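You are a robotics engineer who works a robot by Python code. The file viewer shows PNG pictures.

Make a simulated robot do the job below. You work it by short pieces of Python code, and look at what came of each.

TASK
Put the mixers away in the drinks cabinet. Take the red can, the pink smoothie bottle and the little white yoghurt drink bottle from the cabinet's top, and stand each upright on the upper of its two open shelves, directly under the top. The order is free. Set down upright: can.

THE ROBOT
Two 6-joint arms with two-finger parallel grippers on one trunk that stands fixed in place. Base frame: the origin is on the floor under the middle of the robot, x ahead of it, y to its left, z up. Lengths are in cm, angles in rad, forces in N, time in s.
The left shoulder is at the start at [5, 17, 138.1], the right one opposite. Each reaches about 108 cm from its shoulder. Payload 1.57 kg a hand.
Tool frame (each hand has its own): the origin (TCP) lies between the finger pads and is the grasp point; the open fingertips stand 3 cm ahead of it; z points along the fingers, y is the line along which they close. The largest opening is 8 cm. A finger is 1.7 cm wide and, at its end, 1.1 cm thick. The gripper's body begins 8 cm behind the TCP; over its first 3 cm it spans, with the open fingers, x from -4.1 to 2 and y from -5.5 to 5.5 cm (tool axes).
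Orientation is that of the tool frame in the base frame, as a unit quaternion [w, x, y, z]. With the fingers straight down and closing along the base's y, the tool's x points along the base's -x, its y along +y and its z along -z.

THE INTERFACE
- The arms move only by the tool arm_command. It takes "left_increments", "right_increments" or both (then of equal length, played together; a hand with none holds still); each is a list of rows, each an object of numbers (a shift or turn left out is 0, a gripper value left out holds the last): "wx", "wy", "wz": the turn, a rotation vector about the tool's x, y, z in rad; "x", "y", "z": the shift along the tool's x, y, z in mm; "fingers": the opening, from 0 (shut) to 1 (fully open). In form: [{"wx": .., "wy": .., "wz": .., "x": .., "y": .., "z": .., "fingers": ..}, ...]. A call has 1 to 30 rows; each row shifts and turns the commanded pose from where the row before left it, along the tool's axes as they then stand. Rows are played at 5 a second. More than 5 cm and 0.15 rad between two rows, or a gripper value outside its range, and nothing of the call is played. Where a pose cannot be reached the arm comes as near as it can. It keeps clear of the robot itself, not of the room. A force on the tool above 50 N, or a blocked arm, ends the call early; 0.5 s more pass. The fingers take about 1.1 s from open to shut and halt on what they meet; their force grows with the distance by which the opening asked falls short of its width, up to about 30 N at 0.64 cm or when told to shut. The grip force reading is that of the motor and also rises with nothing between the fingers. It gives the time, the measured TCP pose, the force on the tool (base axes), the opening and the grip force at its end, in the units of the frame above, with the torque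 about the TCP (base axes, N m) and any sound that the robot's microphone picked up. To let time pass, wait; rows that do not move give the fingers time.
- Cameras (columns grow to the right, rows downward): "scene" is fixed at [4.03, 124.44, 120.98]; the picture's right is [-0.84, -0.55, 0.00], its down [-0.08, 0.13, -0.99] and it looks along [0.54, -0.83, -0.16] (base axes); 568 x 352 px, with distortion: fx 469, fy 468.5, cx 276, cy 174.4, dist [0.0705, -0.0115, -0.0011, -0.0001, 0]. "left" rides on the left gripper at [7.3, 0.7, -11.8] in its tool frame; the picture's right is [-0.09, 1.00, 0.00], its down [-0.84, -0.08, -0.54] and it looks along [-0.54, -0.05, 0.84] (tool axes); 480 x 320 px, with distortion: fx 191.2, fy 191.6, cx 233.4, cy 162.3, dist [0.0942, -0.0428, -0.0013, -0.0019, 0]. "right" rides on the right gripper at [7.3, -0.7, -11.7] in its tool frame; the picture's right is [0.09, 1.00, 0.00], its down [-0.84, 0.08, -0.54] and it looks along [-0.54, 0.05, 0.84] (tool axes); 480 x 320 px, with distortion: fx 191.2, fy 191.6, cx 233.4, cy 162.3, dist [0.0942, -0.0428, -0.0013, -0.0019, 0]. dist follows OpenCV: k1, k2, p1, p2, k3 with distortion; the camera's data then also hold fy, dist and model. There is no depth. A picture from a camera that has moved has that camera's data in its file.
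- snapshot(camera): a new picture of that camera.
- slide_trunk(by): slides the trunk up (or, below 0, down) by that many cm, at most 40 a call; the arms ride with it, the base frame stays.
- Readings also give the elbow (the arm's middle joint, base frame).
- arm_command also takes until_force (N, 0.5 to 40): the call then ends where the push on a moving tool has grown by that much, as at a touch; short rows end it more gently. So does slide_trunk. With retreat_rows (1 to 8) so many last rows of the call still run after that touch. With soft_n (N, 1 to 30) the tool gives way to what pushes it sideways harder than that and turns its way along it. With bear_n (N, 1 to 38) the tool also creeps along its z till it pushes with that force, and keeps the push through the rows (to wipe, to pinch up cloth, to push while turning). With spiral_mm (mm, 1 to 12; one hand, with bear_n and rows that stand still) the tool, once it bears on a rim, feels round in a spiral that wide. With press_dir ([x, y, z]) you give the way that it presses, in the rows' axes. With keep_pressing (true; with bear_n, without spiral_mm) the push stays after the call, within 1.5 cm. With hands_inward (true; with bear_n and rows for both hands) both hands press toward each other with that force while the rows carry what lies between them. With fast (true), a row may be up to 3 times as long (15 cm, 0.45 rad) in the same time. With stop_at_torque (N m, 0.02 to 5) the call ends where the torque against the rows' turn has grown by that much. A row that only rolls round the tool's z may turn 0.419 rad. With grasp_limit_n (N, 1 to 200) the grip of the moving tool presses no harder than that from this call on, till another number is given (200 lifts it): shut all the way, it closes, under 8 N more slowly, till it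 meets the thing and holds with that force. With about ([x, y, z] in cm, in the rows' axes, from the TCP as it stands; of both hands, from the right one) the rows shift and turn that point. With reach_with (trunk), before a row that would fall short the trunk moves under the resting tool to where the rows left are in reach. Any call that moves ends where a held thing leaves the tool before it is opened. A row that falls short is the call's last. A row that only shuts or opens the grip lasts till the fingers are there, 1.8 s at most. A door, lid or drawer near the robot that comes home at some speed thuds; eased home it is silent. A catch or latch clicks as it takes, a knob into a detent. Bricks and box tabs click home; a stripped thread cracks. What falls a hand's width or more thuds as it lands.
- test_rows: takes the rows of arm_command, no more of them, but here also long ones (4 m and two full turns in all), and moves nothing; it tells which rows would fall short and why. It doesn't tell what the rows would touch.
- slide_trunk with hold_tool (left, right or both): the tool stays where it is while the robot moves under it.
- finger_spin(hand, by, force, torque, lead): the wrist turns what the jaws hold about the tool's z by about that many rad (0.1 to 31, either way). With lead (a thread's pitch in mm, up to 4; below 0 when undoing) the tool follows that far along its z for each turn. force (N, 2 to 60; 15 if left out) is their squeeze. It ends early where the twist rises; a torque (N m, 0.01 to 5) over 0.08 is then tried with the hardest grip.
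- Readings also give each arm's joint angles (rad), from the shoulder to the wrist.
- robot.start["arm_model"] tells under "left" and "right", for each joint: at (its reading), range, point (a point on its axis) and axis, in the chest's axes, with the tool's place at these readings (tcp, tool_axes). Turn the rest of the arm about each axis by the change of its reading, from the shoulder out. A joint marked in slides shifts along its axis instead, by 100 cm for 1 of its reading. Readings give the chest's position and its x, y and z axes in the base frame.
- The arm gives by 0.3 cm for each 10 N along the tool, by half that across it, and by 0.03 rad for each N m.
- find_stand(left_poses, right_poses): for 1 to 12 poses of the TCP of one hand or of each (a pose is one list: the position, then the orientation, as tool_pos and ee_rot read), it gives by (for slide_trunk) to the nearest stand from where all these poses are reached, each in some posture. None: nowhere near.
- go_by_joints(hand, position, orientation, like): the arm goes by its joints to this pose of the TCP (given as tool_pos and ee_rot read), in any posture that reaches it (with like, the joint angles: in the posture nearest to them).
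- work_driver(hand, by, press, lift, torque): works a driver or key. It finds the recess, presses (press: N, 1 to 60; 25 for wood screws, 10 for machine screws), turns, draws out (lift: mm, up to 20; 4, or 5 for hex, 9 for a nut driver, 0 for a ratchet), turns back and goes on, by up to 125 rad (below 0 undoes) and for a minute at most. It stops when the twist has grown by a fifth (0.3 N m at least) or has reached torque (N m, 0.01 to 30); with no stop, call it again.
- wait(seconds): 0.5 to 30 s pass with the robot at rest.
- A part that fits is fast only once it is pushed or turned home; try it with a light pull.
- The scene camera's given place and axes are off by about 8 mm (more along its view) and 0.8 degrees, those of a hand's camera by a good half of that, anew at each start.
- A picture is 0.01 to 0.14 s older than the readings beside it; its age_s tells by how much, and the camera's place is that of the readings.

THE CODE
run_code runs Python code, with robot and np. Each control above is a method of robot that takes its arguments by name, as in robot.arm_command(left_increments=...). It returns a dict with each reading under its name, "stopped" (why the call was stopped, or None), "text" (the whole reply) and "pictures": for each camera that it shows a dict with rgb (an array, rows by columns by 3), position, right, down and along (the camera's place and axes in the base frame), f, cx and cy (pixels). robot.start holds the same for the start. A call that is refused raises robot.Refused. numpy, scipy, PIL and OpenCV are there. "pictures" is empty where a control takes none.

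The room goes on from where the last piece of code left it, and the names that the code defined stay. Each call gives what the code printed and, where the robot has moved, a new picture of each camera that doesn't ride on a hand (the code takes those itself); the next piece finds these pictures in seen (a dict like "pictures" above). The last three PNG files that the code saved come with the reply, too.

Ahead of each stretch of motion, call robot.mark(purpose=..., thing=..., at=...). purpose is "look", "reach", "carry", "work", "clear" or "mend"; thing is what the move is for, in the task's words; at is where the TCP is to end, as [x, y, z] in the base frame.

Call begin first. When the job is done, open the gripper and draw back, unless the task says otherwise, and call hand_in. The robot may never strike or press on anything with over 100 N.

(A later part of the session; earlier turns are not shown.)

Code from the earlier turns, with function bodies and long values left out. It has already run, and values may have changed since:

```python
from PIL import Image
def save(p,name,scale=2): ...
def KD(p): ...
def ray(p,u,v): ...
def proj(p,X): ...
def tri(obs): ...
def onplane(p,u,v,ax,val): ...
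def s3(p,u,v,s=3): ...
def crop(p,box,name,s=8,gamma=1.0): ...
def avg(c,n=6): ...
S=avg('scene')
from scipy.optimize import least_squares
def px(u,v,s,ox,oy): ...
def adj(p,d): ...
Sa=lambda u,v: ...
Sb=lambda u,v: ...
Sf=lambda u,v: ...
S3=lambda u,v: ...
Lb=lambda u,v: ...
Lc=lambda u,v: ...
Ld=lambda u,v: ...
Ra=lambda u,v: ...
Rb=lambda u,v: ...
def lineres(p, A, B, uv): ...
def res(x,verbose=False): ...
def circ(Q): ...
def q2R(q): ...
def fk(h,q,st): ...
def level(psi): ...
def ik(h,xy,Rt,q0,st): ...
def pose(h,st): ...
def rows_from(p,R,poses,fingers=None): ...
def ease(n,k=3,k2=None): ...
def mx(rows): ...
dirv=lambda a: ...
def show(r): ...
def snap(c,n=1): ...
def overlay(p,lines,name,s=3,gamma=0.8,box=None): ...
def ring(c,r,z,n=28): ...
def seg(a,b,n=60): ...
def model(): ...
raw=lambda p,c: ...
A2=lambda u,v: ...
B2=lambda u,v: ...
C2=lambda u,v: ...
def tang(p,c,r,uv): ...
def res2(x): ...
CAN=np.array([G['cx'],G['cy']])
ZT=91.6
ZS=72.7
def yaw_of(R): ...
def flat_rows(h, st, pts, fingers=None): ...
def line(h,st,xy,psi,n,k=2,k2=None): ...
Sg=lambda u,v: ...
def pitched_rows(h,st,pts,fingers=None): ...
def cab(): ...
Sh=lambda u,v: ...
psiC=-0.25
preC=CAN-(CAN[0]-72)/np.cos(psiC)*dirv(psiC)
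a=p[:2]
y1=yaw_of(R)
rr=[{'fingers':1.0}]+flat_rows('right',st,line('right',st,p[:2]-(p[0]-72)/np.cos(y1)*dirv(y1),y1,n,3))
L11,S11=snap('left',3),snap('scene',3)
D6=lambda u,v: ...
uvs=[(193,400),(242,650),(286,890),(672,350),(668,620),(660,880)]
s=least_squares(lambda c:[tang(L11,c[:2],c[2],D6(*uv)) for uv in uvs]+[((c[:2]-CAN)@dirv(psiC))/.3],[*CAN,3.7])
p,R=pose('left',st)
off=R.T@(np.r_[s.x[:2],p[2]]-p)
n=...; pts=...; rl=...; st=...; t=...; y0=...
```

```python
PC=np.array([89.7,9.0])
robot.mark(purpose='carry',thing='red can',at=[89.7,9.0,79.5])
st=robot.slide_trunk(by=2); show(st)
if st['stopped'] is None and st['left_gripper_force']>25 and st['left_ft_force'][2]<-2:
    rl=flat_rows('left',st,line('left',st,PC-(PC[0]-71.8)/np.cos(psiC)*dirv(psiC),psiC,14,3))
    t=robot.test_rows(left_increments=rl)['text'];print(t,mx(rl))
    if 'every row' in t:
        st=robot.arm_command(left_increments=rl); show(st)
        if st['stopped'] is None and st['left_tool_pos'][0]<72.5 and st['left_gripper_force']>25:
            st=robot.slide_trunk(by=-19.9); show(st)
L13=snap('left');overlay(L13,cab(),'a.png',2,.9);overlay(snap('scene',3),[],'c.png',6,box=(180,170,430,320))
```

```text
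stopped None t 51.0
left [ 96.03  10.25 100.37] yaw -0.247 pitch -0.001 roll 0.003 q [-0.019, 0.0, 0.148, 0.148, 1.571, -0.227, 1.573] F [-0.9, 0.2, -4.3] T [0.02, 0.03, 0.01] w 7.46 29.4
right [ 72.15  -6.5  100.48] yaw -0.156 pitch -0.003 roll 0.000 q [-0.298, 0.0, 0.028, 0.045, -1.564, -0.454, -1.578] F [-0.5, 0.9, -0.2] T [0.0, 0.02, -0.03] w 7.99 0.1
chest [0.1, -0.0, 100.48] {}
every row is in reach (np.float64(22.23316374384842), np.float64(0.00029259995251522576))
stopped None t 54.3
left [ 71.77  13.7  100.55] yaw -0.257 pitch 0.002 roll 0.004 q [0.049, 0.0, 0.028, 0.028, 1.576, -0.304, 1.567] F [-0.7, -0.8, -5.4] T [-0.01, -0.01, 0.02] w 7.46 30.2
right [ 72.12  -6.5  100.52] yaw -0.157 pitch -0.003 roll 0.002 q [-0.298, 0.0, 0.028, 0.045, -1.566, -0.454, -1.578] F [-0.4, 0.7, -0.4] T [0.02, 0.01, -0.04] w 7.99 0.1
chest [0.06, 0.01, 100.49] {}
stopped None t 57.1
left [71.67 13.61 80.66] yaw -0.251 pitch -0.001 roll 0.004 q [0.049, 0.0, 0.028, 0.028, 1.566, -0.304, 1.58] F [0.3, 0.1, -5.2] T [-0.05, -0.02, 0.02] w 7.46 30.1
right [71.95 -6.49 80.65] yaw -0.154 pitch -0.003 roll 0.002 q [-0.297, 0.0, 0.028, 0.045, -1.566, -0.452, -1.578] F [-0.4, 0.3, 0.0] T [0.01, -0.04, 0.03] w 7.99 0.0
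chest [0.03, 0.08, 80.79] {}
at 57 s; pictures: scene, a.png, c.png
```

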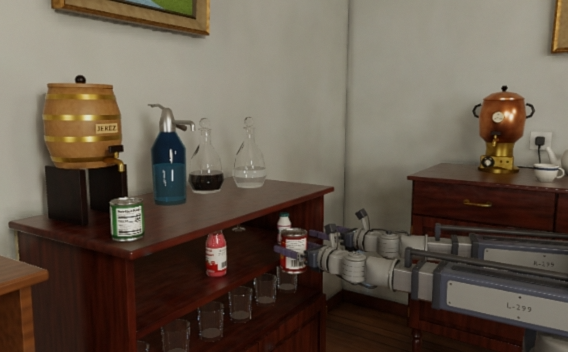

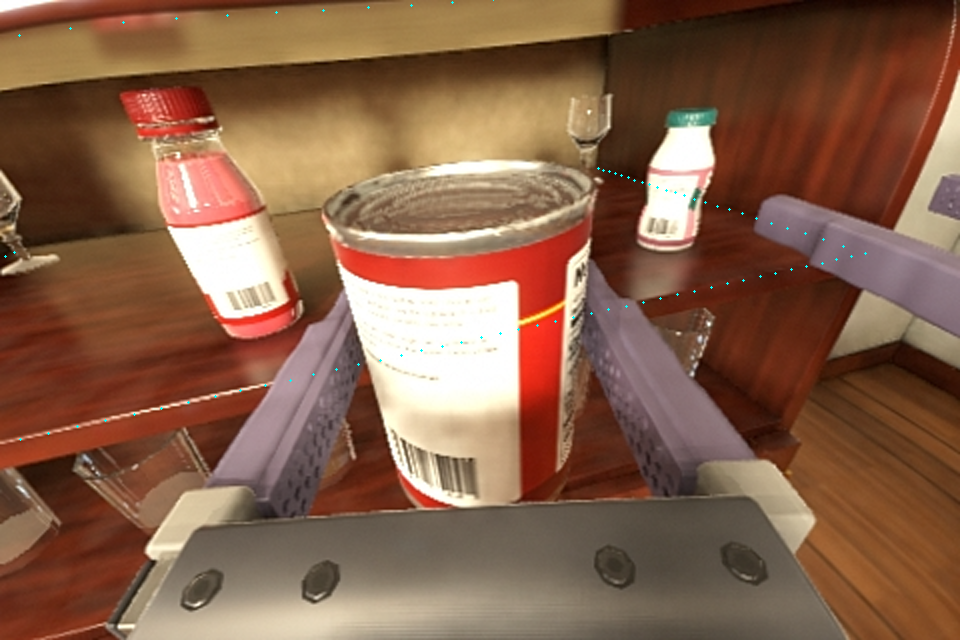

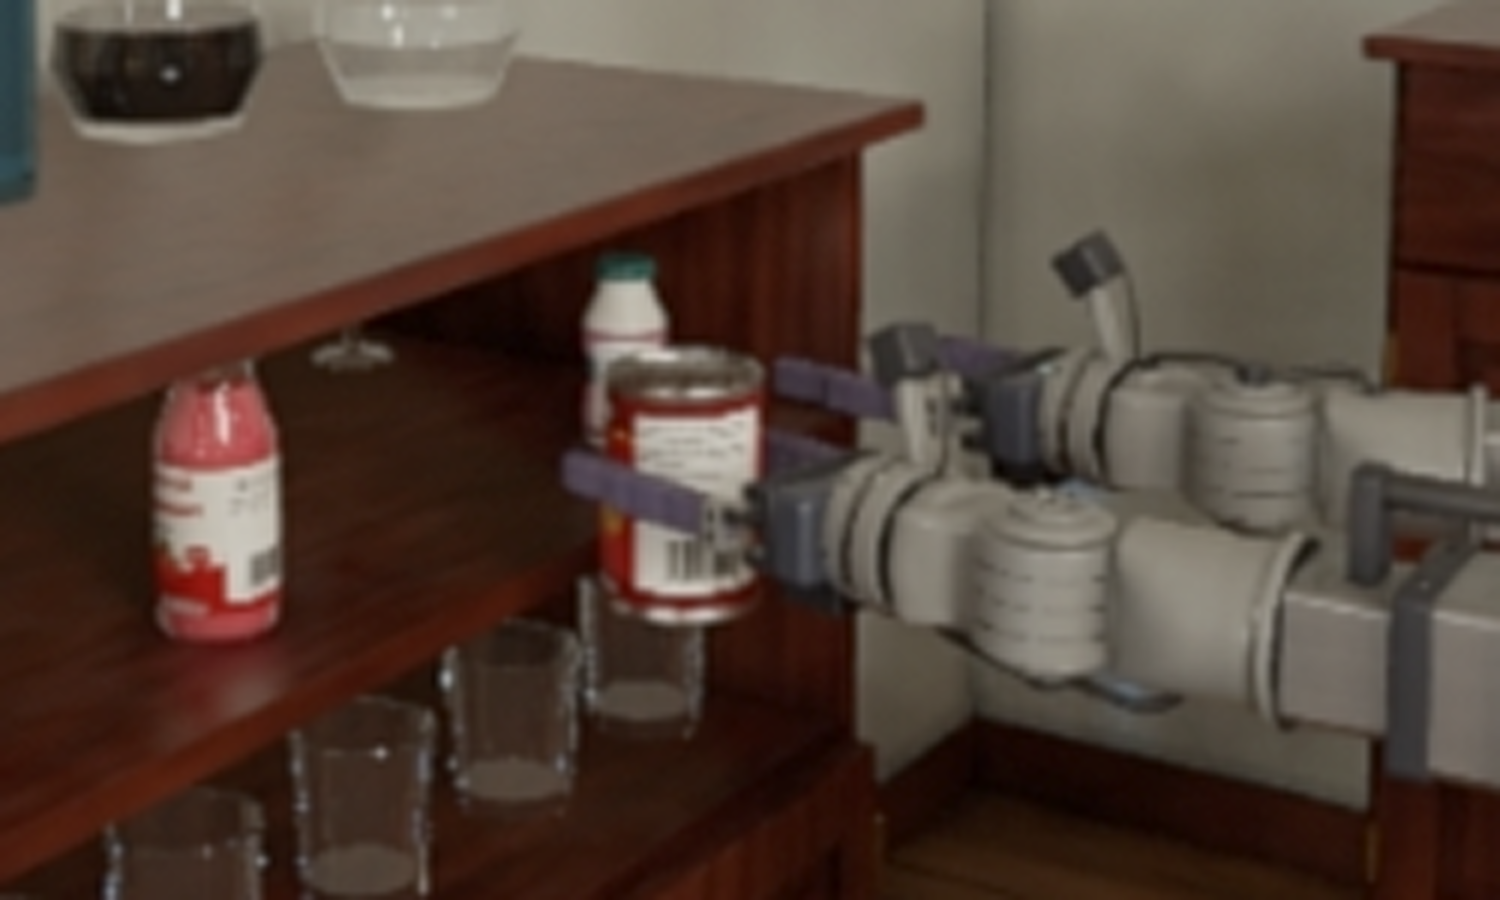

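```python
PC=PC-0.9*dirv(psiC)
robot.mark(purpose='carry',thing='red can',at=[float(PC[0]),float(PC[1]),79.5])
rl=flat_rows('left',st,line('left',st,PC,psiC,14,3))
t=robot.test_rows(left_increments=rl)['text'];print(t,mx(rl))
if 'every row' in t:
    st=robot.arm_command(left_increments=rl); show(st)
    if st['stopped'] is None and abs(st['left_ft_force'][0])<3:
        st=robot.slide_trunk(by=-1.5,until_force=5); show(st)
L14=snap('left');overlay(L14,[],'a.png',2,.9);overlay(snap('scene',3),[],'c.png',6,box=(180,170,430,320))
```

```text
every row is in reach (np.float64(16.10002202688064), np.float64(9.0218418530373e-05))
stopped None t 60.5
left [88.93  9.18 80.56] yaw -0.254 pitch -0.004 roll 0.005 q [-0.035, 0.0, 0.113, 0.113, 1.564, -0.22, 1.581] F [-0.2, -0.6, -5.3] T [0.0, -0.04, -0.04] w 7.46 29.7
right [71.98 -6.5  80.61] yaw -0.151 pitch -0.003 roll 0.002 q [-0.297, 0.0, 0.028, 0.045, -1.564, -0.452, -1.578] F [-0.7, 0.1, 0.3] T [0.0, 0.02, -0.01] w 7.99 0.0
chest [0.06, 0.07, 80.78] {}
stopped the force on the tool changed by as much as was asked; the commanded pose is now the measured one t 62.2
left [88.98  9.28 79.38] yaw -0.254 pitch 0.002 roll 0.004 q [-0.037, 0.0, 0.113, 0.113, 1.578, -0.218, 1.566] F [-0.4, 0.1, -4.4] T [0.01, 0.0, 0.05] w 7.46 29.5
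right [71.97 -6.51 79.27] yaw -0.154 pitch -0.006 roll 0.002 q [-0.298, 0.0, 0.028, 0.045, -1.56, -0.454, -1.583] F [-0.5, 0.5, -0.1] T [-0.03, 0.01, 0.01] w 7.99 0.0
chest [0.01, -0.07, 79.48] {}
at 62 s; pictures: scene, a.png, c.png
```

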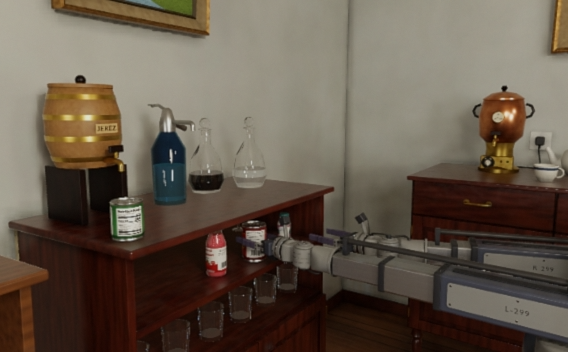

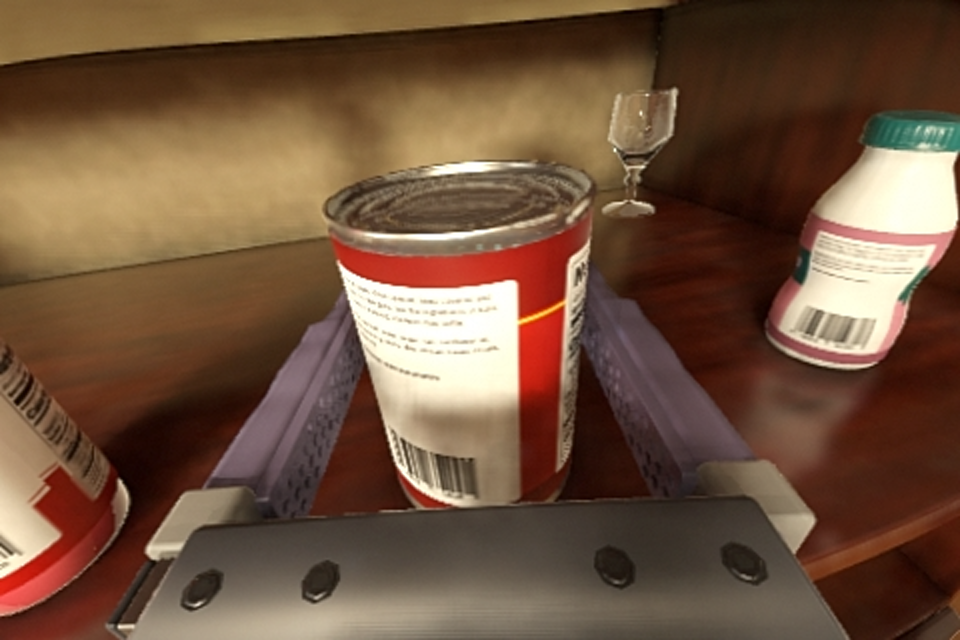

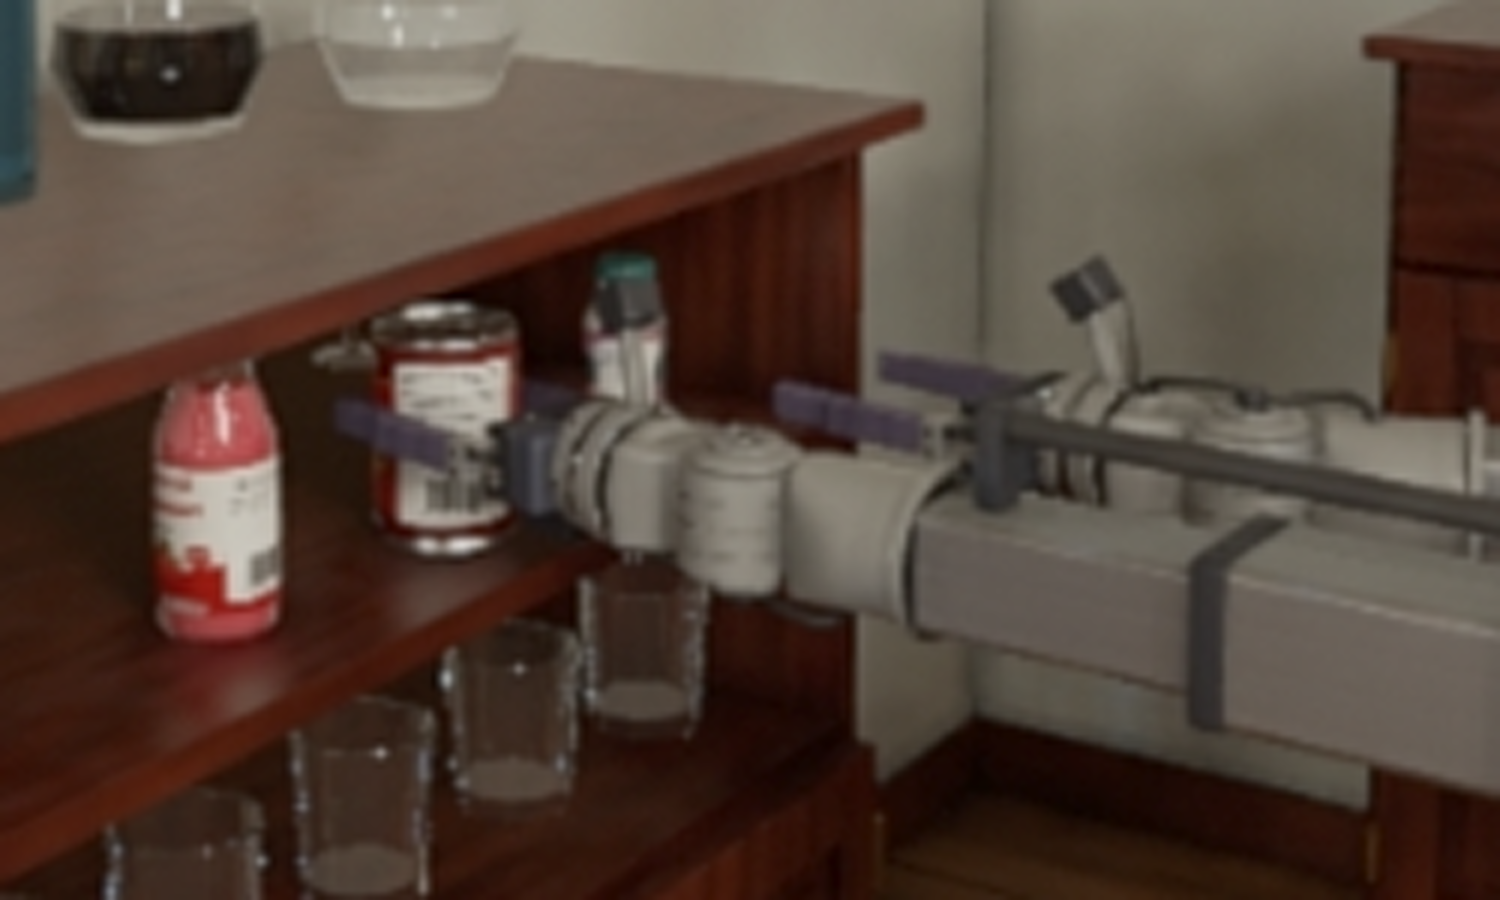

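```python
p,R=pose('left',st); y0=yaw_of(R); endp=p[:2]-18*dirv(y0)
rl=[{'fingers':1.0}]+flat_rows('left',st,line('left',st,endp,y0,13,4,2))
t=robot.test_rows(left_increments=rl)['text'];print(t)
if 'every row' in t:
    robot.mark(purpose='clear',thing='red can',at=[float(endp[0]),float(endp[1]),79.4])
    st=robot.arm_command(left_increments=rl); show(st)
L15,R15,S15=snap('left',2),snap('right'),snap('scene',4)
m=[ring([88.98,9.28],3.75,ZS),ring([88.98,9.28],3.78,ZS+11.2),ring([89.96,26.0],2.4,ZS),ring([89.96,26.0],1.95,ZS+15.45),ring([90.02,-9.3],2.2,ZS),ring([90.02,-9.3],1.6,ZS+11.05)]
overlay(L15,m,'a.png',3,.9);overlay(S15,[],'b.png',3,.8)
d=np.abs(S15['rgb'].astype(int)-S['rgb'].astype(int)).max(2); Image.fromarray(np.clip(d*4,0,255).astype(np.uint8)).resize((1136,704)).save('c.png')
```

```text
every row is in reach
stopped None t 65.6
left [71.57 13.75 79.5 ] yaw -0.254 pitch 0.001 roll 0.004 q [0.051, 0.0, 0.026, 0.026, 1.573, -0.305, 1.573] F [0.7, -0.2, 0.4] T [0.01, -0.01, -0.02] w 8.01 0.1
right [71.92 -6.51 79.3 ] yaw -0.154 pitch -0.006 roll 0.002 q [-0.298, 0.0, 0.028, 0.045, -1.56, -0.454, -1.583] F [0.2, 0.1, -0.2] T [0.01, 0.03, -0.02] w 7.99 0.0
chest [-0.04, -0.07, 79.5] {}
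at 66 s; pictures: scene, a.png, b.png, c.png
```

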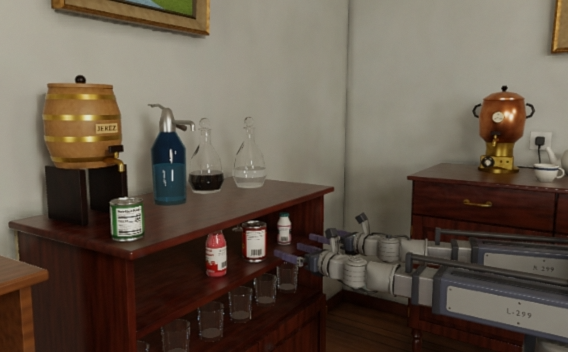

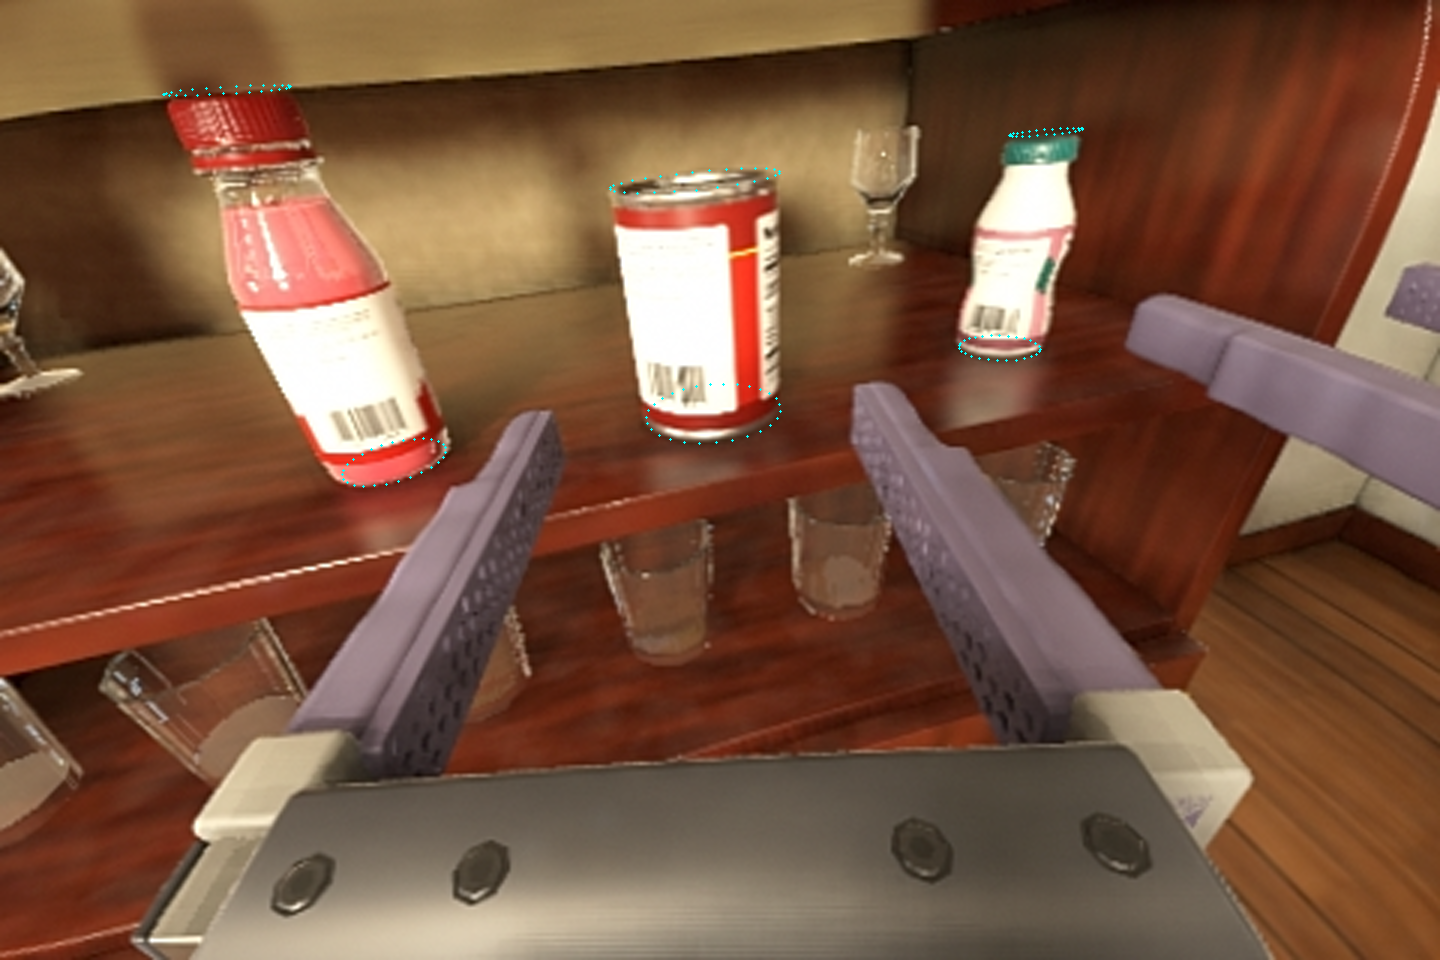

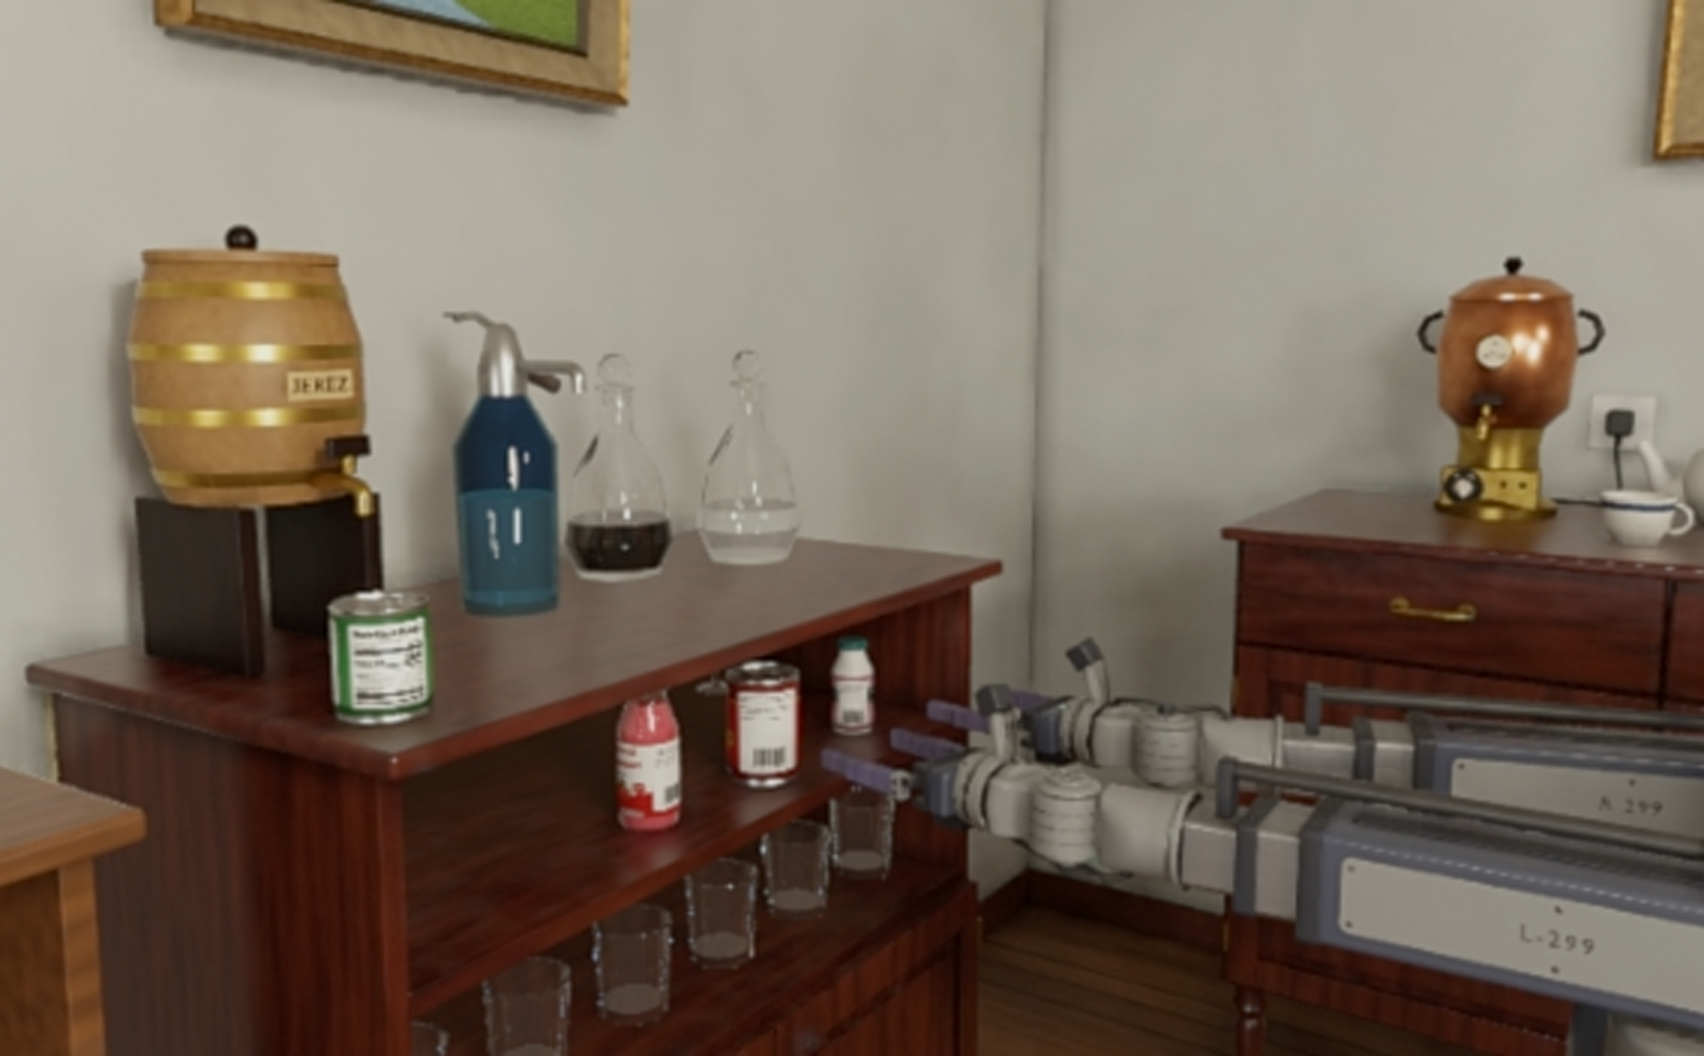

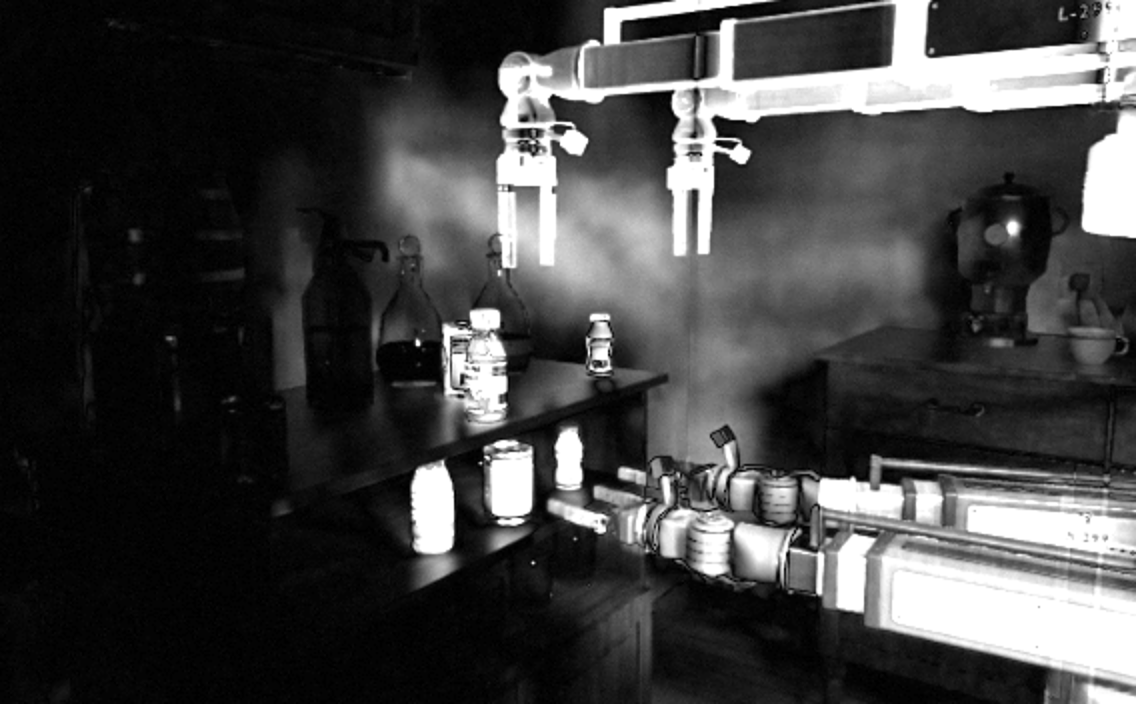

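Request:
hand_in()

```text
Handed in.
```

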